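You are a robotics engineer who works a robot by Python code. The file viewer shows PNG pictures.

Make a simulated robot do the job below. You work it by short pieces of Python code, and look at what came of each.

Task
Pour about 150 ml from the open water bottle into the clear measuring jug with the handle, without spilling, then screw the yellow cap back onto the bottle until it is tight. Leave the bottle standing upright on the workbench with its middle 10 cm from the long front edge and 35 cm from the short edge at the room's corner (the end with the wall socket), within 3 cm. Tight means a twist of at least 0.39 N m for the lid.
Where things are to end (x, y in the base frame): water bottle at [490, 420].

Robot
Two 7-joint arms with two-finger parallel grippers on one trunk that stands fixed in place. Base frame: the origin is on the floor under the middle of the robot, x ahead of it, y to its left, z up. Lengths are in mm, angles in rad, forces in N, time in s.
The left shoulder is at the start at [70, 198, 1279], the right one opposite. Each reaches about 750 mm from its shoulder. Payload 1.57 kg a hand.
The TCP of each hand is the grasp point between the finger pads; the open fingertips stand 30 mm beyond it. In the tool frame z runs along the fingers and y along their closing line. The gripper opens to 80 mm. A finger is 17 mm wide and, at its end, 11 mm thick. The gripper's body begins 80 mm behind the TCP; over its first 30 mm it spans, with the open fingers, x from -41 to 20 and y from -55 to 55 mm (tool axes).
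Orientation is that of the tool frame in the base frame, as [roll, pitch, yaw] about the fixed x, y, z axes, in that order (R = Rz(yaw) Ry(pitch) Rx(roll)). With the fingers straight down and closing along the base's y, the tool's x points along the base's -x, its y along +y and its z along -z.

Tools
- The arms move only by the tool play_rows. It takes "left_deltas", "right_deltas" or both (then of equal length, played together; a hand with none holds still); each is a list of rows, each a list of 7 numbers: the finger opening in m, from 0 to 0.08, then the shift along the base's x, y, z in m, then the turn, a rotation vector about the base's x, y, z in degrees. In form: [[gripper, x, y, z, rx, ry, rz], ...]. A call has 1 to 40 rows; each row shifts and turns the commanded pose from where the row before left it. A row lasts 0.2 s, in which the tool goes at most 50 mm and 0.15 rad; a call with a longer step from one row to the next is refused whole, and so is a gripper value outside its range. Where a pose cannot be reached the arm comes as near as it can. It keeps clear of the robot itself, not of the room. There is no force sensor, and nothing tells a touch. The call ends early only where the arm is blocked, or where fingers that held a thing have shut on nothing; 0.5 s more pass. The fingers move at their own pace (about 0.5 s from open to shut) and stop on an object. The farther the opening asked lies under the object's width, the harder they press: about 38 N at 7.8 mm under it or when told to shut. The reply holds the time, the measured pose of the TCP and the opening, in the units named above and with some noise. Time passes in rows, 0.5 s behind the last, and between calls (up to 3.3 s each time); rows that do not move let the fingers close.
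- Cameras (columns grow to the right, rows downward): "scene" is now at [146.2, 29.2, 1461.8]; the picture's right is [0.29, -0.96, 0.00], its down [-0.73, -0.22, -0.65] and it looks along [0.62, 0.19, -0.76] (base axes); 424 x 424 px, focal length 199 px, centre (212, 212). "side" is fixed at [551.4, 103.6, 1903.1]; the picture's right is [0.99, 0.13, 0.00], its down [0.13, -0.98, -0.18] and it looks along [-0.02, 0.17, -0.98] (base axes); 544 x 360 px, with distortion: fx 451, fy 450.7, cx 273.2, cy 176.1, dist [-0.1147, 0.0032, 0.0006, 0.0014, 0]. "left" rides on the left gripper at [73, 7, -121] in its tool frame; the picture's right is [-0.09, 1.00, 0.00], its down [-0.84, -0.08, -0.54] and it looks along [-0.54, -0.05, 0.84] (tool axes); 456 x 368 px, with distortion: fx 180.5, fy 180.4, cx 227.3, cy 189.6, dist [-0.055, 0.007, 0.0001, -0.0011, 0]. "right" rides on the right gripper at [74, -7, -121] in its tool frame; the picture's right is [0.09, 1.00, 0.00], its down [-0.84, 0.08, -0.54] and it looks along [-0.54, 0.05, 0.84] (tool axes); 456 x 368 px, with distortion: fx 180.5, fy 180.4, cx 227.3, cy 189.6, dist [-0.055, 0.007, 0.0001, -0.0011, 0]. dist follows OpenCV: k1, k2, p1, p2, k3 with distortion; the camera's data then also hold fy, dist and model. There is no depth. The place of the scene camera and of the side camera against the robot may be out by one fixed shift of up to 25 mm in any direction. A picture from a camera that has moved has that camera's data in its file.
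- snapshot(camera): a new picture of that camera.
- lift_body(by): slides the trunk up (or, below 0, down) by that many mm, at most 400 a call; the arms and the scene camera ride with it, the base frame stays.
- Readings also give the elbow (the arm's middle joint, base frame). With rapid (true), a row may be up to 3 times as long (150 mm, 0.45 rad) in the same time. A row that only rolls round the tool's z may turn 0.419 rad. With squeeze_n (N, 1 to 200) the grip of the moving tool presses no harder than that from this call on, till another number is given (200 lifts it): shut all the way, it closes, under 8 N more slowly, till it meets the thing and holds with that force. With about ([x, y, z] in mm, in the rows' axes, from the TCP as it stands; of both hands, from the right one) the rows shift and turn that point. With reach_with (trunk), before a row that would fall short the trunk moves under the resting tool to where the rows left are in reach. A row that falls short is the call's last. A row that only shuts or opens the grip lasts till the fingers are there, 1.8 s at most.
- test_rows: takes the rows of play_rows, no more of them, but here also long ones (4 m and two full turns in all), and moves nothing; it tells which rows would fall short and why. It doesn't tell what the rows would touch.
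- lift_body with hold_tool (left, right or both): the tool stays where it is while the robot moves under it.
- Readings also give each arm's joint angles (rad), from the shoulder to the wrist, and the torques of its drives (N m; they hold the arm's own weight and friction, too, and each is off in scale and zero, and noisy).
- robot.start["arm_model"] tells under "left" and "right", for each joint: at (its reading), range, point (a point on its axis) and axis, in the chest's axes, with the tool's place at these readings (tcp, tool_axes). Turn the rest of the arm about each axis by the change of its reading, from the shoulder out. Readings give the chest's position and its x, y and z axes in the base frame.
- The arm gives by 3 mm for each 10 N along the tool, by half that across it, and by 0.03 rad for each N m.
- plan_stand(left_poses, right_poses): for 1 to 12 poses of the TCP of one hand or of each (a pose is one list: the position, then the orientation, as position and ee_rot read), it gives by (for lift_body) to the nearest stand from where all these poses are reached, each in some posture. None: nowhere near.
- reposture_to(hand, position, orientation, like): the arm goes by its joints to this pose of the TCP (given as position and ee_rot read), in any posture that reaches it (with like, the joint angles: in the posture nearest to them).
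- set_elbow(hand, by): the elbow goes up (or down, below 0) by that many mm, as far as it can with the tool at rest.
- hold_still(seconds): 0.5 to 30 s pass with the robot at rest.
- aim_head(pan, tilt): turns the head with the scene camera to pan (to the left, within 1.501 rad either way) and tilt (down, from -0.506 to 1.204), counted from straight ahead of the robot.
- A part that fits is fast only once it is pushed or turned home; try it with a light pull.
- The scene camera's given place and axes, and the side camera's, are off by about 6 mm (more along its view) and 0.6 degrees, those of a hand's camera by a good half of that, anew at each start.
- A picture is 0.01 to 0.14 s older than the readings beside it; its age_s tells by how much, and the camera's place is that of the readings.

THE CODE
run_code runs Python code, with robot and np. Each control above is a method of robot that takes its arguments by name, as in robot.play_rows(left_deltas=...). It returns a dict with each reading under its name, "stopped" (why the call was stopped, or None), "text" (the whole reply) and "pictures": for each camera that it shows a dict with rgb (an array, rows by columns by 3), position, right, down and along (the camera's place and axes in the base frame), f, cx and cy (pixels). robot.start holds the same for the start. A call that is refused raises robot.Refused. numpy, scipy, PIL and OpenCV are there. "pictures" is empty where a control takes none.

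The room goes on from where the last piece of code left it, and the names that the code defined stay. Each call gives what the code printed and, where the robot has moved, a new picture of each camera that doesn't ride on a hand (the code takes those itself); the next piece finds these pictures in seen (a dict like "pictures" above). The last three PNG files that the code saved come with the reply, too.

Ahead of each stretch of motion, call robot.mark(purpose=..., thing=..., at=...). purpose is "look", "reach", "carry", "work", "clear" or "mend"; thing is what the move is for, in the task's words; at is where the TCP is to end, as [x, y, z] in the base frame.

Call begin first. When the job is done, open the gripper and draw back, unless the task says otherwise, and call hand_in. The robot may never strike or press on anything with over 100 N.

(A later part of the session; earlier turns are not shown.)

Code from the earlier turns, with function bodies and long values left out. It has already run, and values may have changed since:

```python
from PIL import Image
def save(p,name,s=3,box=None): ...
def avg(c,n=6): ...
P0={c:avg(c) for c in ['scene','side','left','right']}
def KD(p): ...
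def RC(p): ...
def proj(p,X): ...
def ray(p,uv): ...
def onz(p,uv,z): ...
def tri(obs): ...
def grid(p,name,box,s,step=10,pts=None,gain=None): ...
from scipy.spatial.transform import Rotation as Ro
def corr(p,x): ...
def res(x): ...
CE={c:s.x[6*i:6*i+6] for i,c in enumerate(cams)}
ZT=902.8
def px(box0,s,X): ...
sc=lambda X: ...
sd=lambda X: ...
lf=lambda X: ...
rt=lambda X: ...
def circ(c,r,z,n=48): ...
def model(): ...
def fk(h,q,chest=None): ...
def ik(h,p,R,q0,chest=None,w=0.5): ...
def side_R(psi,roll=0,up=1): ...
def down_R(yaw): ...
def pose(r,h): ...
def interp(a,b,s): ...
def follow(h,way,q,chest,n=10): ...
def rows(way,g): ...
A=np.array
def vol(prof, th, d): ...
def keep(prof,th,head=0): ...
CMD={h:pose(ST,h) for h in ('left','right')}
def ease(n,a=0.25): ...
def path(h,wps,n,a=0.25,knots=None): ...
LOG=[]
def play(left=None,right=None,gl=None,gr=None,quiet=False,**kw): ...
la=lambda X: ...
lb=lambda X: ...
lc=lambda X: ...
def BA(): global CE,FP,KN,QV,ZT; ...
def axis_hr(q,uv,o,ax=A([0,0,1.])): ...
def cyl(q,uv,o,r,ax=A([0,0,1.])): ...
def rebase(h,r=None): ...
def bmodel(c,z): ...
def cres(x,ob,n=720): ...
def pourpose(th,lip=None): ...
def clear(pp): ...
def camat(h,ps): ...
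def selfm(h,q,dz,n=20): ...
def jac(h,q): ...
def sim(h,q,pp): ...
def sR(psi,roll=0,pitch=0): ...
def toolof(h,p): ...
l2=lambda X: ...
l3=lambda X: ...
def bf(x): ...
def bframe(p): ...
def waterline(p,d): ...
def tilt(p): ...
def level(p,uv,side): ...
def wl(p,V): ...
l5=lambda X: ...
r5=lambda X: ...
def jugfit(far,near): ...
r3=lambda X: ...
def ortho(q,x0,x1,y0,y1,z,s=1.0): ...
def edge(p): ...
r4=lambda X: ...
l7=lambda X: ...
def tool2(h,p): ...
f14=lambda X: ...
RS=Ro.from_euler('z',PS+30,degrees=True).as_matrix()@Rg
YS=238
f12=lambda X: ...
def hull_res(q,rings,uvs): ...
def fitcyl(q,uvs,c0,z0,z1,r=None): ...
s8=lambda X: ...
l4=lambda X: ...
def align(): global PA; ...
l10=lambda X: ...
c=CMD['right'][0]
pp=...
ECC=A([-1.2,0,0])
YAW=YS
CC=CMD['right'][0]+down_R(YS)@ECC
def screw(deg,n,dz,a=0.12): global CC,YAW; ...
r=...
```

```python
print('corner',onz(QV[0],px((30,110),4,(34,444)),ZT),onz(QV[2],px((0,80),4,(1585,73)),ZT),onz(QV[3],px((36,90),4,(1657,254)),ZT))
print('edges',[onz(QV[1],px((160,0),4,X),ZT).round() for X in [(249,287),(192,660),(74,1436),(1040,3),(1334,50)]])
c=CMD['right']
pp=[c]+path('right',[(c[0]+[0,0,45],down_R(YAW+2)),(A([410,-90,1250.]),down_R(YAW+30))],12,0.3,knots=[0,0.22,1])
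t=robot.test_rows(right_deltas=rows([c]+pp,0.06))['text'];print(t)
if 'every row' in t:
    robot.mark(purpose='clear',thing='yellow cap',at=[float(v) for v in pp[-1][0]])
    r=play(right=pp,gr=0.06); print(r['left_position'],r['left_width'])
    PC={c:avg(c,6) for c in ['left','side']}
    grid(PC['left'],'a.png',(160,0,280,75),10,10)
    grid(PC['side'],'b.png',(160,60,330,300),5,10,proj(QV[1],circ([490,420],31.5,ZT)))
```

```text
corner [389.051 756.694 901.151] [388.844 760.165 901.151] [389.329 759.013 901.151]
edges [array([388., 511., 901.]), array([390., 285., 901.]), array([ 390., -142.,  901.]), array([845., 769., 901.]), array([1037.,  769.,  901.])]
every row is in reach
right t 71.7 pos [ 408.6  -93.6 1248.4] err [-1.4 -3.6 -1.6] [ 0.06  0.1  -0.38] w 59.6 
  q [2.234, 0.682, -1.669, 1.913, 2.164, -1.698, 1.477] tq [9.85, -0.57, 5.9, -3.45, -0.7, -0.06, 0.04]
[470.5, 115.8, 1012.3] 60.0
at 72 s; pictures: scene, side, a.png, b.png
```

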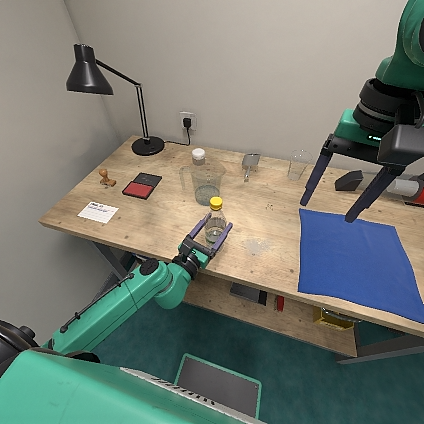

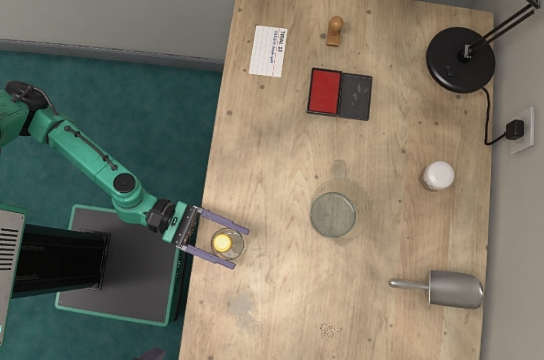

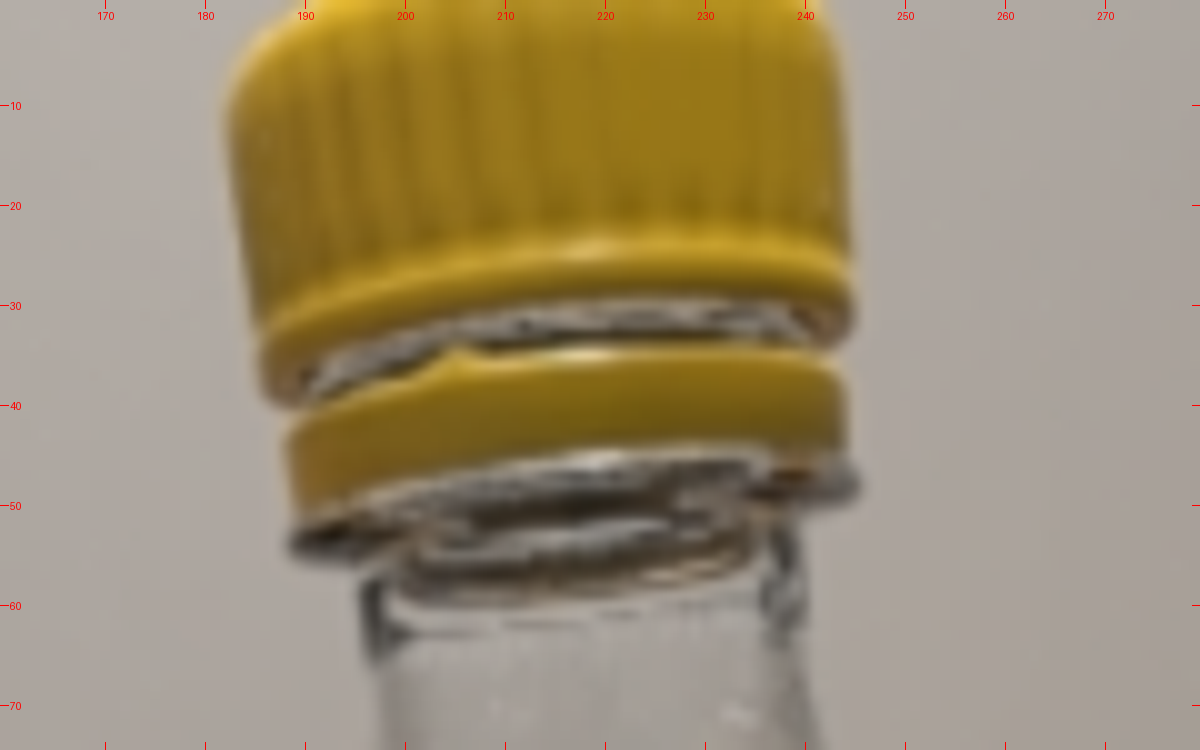

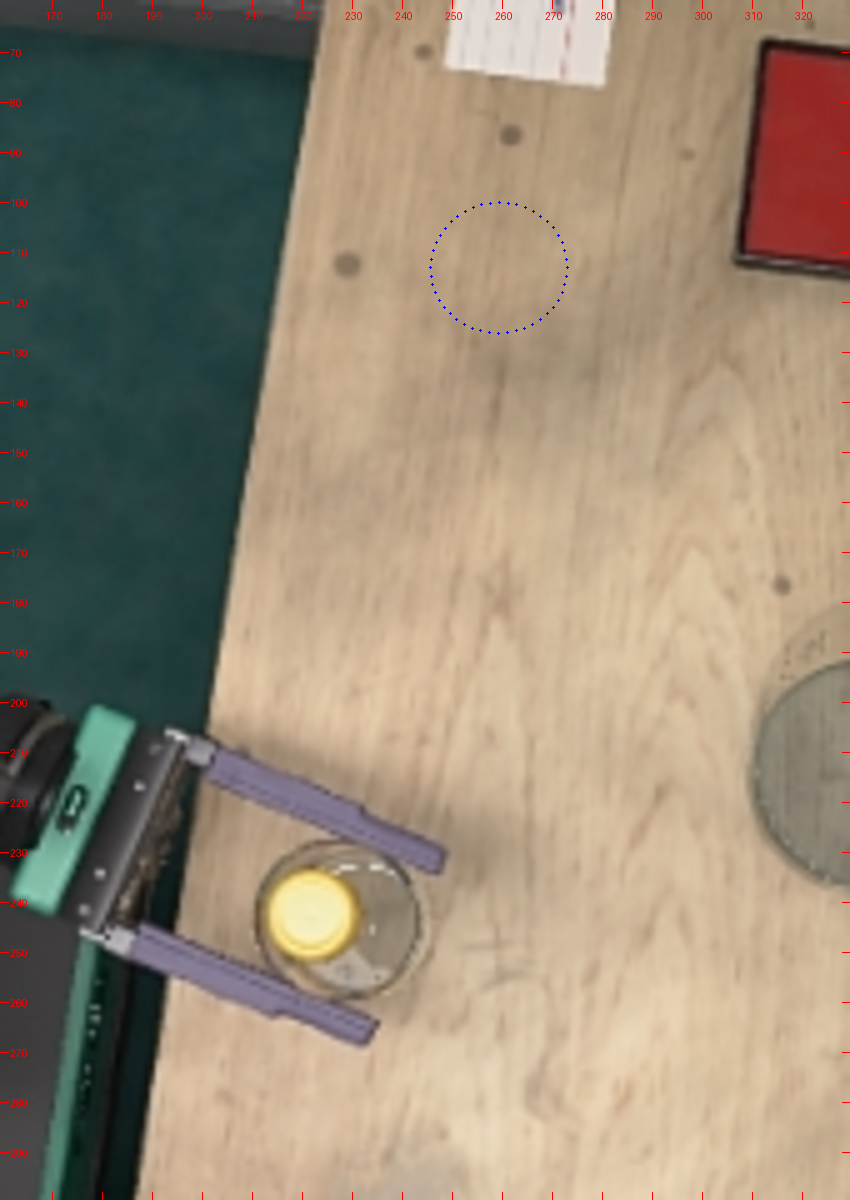

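```python
RF=side_R(8); F=A([488.5,416.5,1012.8])
pl=path('left',[(CMD['left'][0]+[1,12,24],side_R(-14)),(F+[-1,-12,24],side_R(7)),(F,RF)],16,0.3,knots=[0,0.17,0.83,1])
back=(F-100*RF[:,2]+[0,0,15],RF)
t=robot.test_rows(left_deltas=rows([CMD['left']]+pl+[back],0.))['text'];print(t,np.abs(A(rows([CMD['left']]+pl,0.))[:,2]).max())
qs,em,sv=sim('left',LOG[-1]['left_joint angles'],pl+[back]); print(qs[-2:],em,sv)
if 'every row' in t:
    robot.mark(purpose='carry',thing='water bottle',at=[float(v) for v in F])
    r=play(left=pl)
    PD={c:avg(c,6) for c in ['left','side']}
    grid(PD['left'],'a.png',(130,0,330,270),4,10)
    grid(PD['side'],'b.png',(200,40,320,150),8,10,proj(QV[1],np.vstack([circ([490,420],30,ZT+3),circ([490,420],15.5,ZT+212)])))
```

```text
every row is in reach 0.04544287073838467
[[-0.503  0.605  0.367  1.929  2.276  0.062  1.559]
 [-0.855  0.3    0.618  2.242  2.225 -0.113  1.554]] 0.06466071903510061 56.4867723549865
left t 75.3 pos [ 490.3  417.2 1012.1] err [ 1.8  0.7 -0.7] [ 0.03 -0.33  0.23] w 60.0 
  q [-0.494, 0.59, 0.368, 1.93, 2.258, 0.061, 1.562] tq [2.24, 5.21, 4.64, 4.23, 0.04, -0.01, -0.05]
at 75 s; pictures: scene, side, a.png, b.png
```

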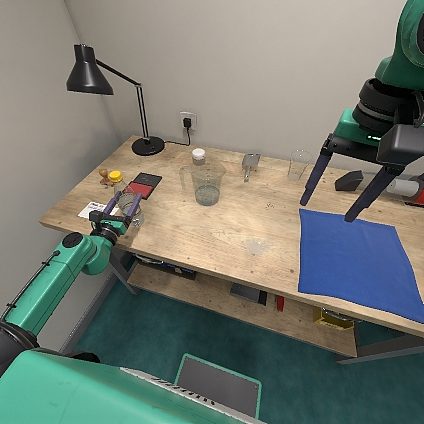

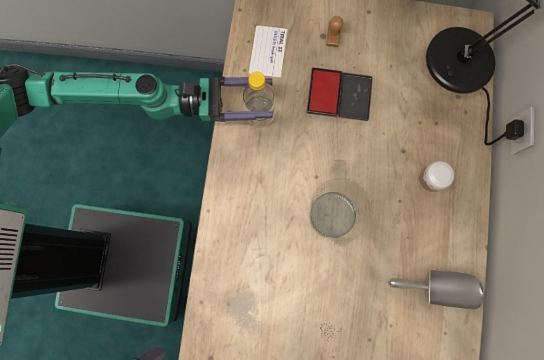

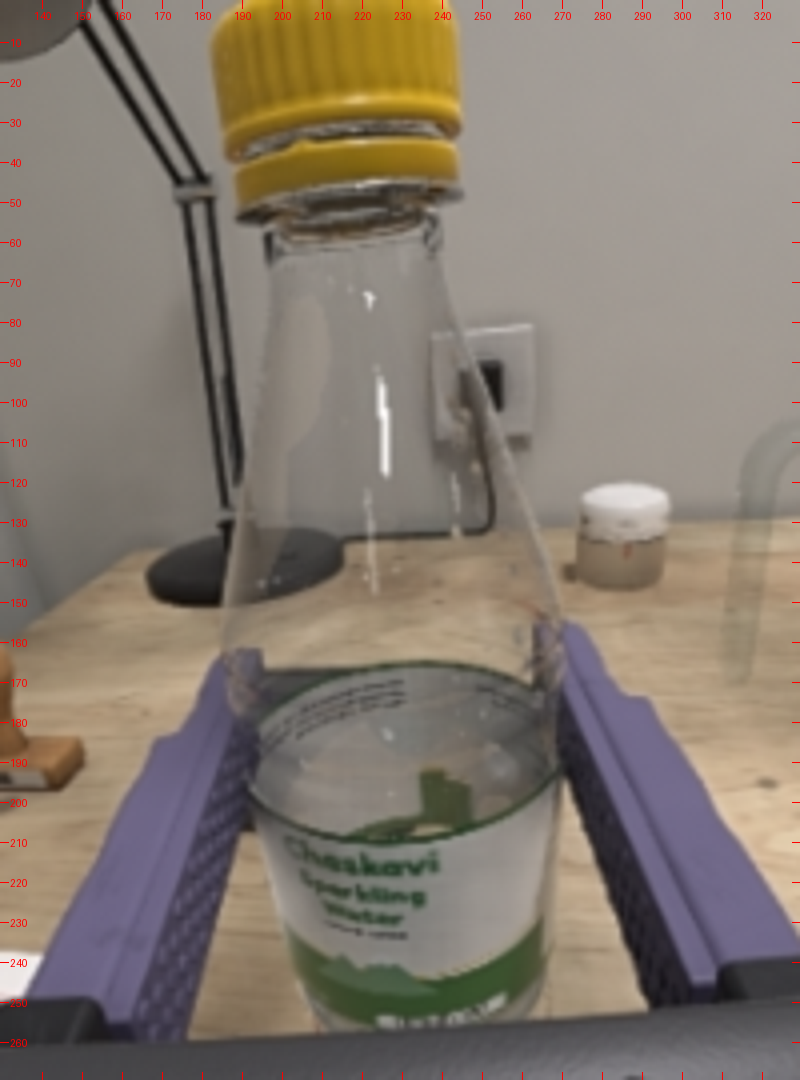

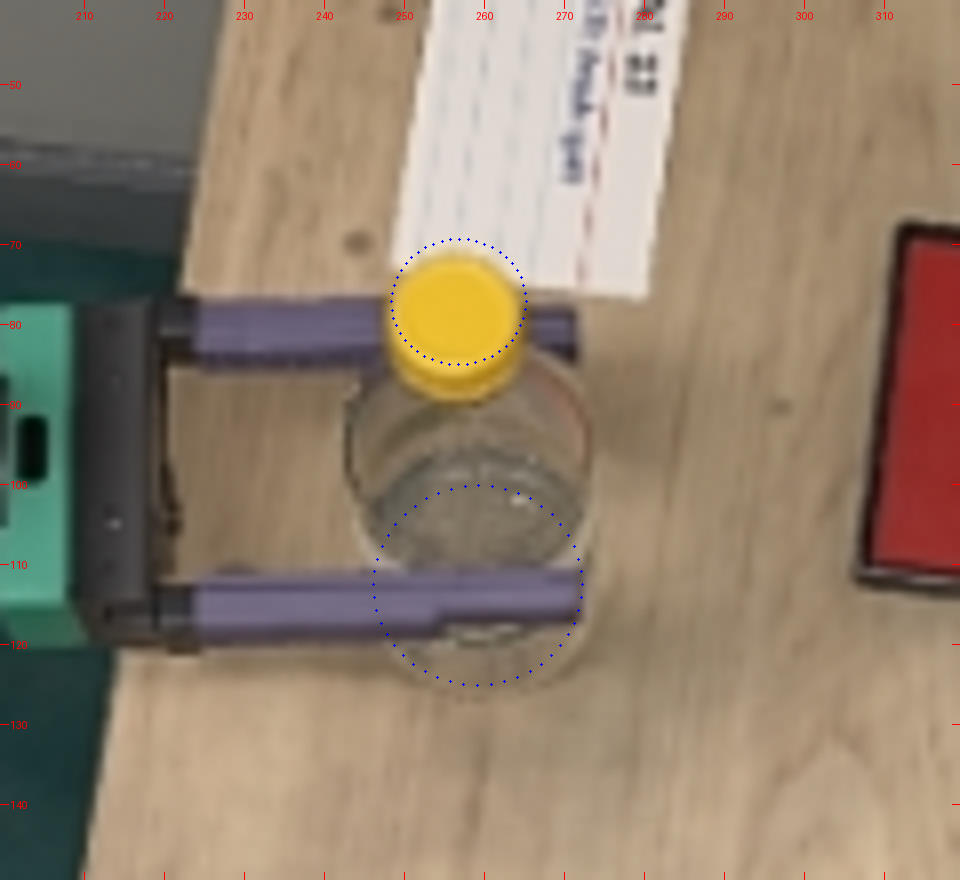

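```python
back=(F-120*RF[:,2]+[0,0,10],RF)
pp=[CMD['left']]+path('left',[back],7,0.35)
t=robot.test_rows(left_deltas=rows([CMD['left']]+pp,0.08))['text'];print(t)
if 'every row' in t:
    robot.mark(purpose='clear',thing='water bottle',at=[float(v) for v in back[0]])
    r=play(left=pp,gl=0.08)
    PE={c:avg(c,8) for c in ['left','side','scene']}
    ql=corr(PE['left'],CE['left'])
    i1=grid(PE['left'],None,(185,45,275,225),7,10); i2=grid(PE['left'],None,(185,45,275,225),7,10,proj(ql,np.vstack([circ([490,417],r_,ZT+h_) for h_,r_ in [(111,31.6),(50,30.7),(198.6,15.4)]])))
    Image.fromarray(np.hstack([A(i1),A(i2)])).save('a.png')
    i1=grid(P0['side'],None,(180,0,544,360),2,20); i2=grid(PE['side'],None,(180,0,544,360),2,20)
    Image.fromarray(np.hstack([A(i1),A(i2)])).save('b.png')
    i1=grid(P0['side'],None,(285,150,395,265),7,10); i2=grid(PE['side'],None,(285,150,395,265),7,10)
    Image.fromarray(np.hstack([A(i1),A(i2)])).save('c.png')
```

```text
every row is in reach
left t 78.0 pos [ 370.4  399.  1019.2] err [ 0.7 -0.8 -3.6] [ 0.01 -0.22  0.28] w 79.5 
  q [-0.855, 0.159, 0.649, 2.255, 2.197, -0.225, 1.515] tq [-0.49, 2.66, 3.79, 5.19, 0.3, -0.09, -0.01]
at 78 s; pictures: scene, side, a.png, b.png, c.png
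```

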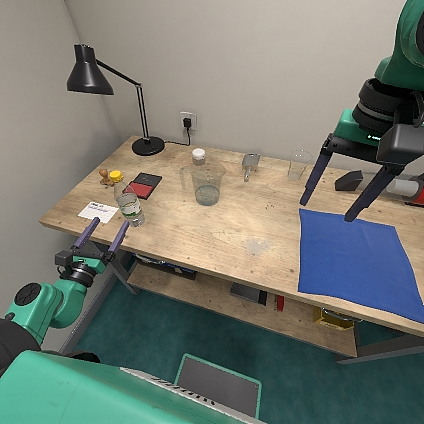

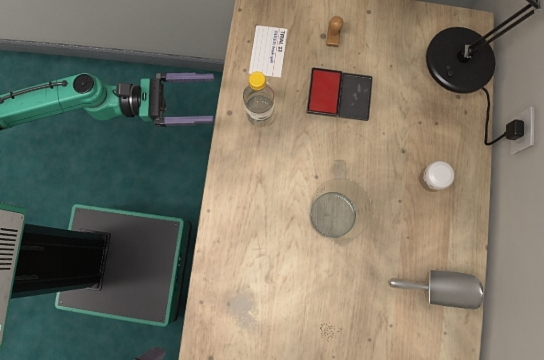

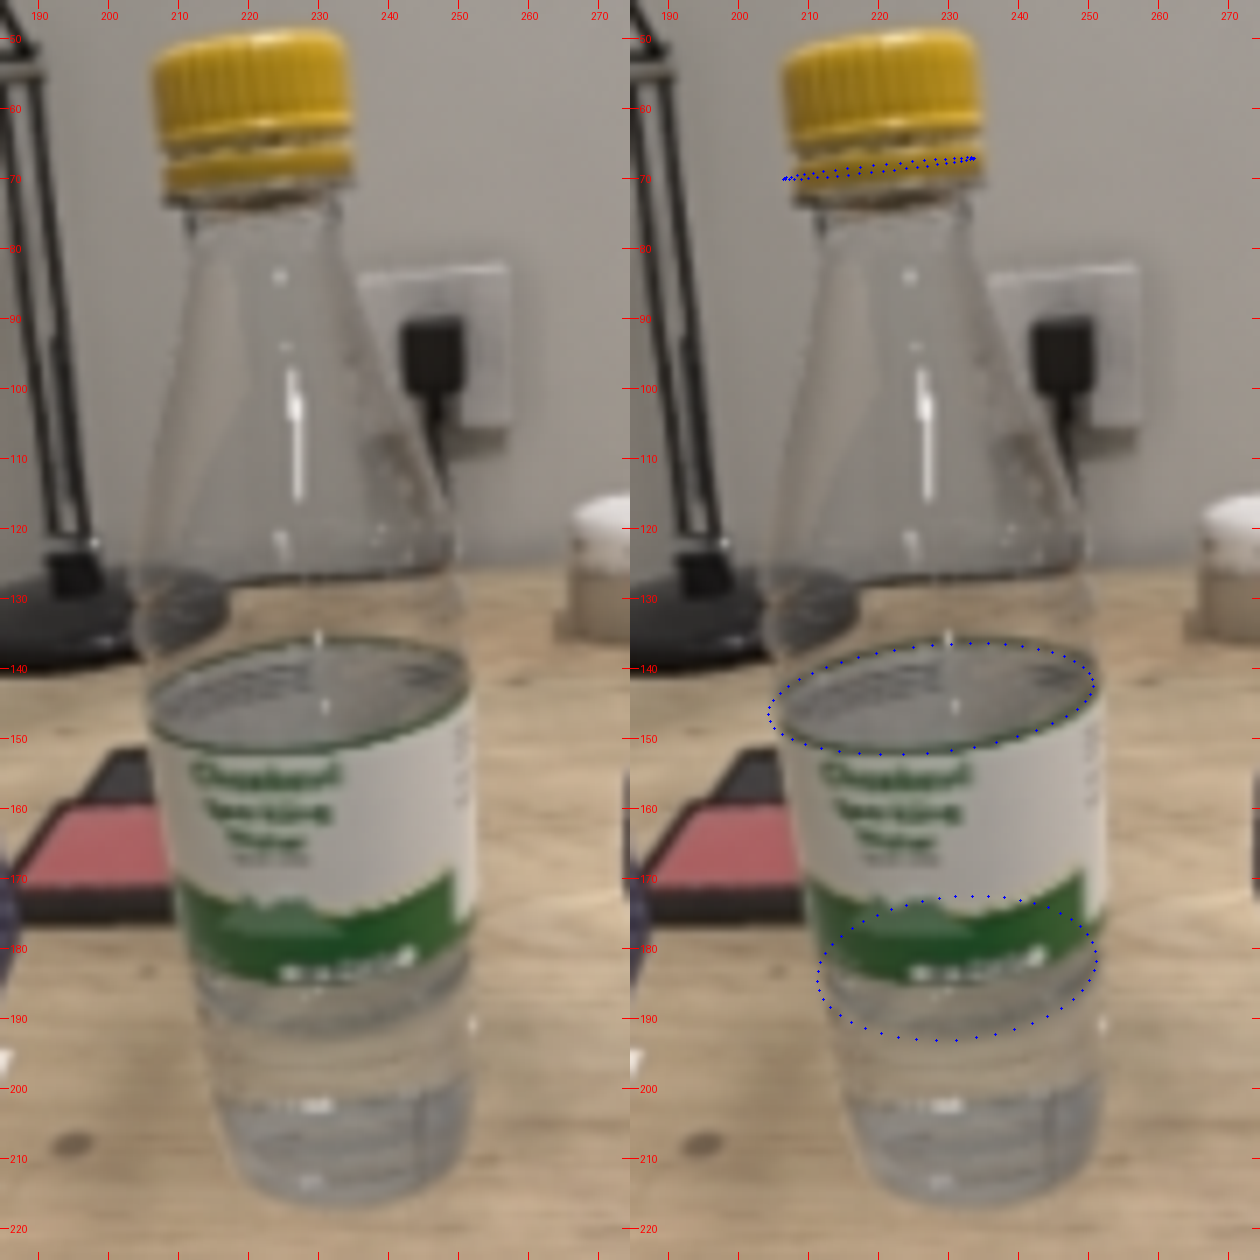

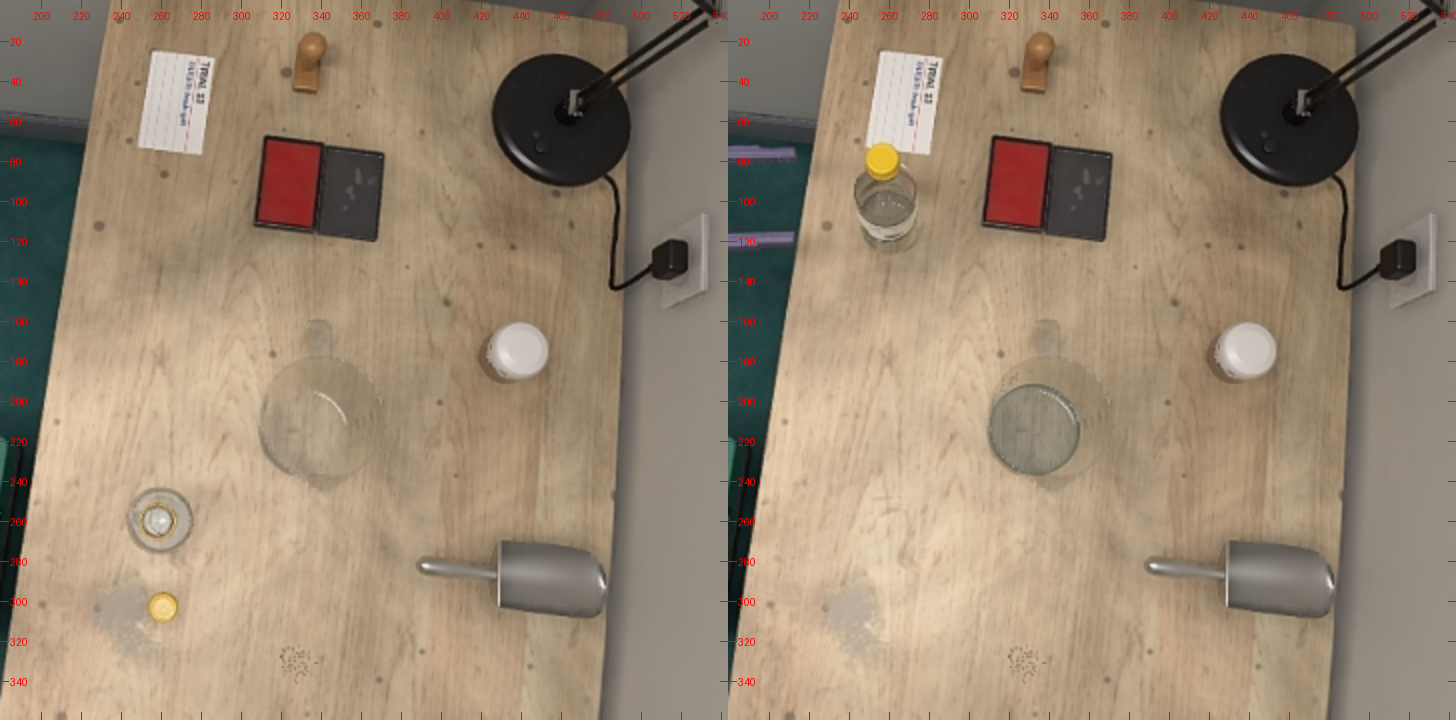

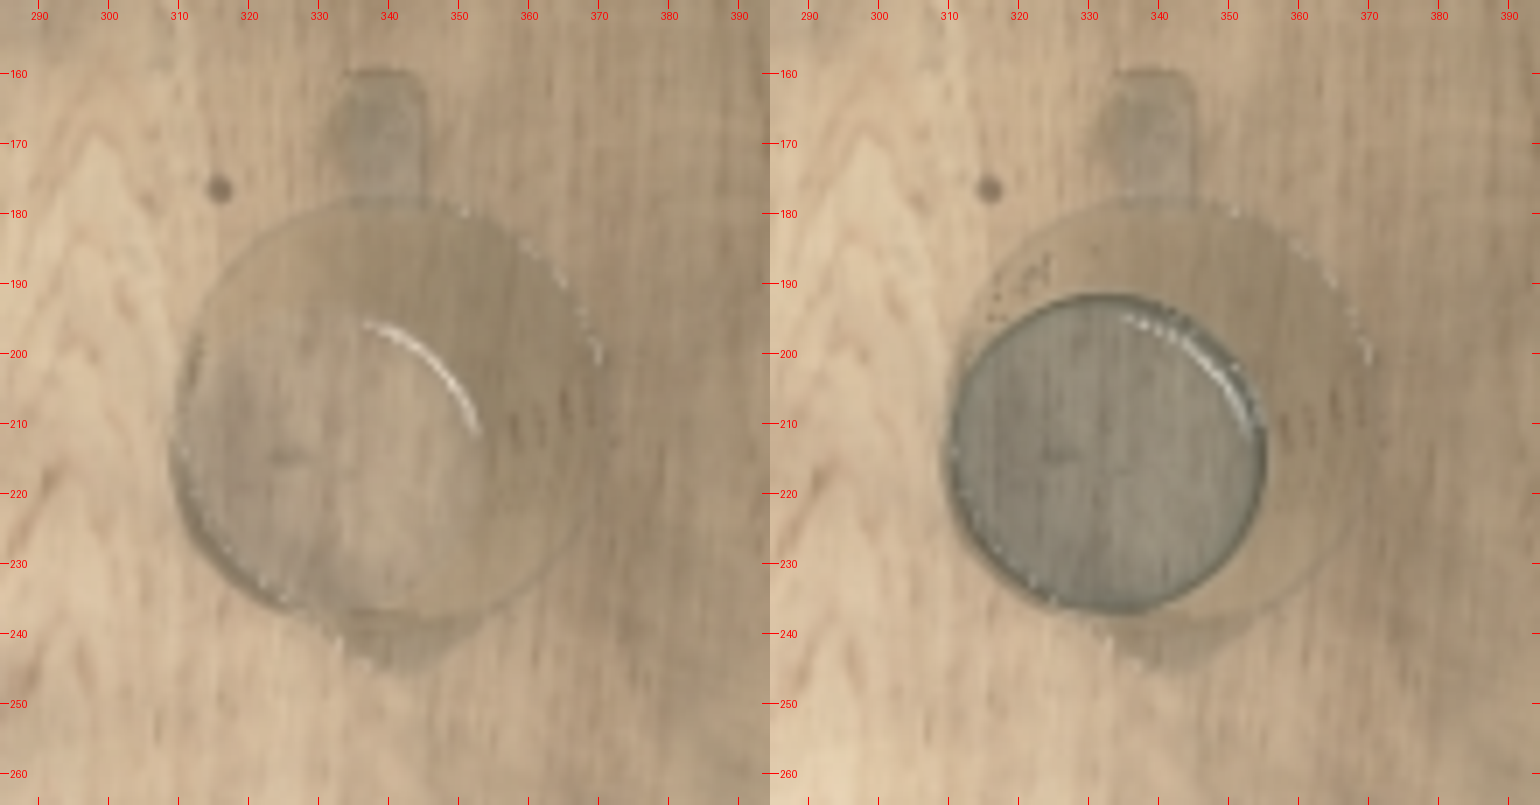

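Request:
hand_in()

```text
Handed in.
```

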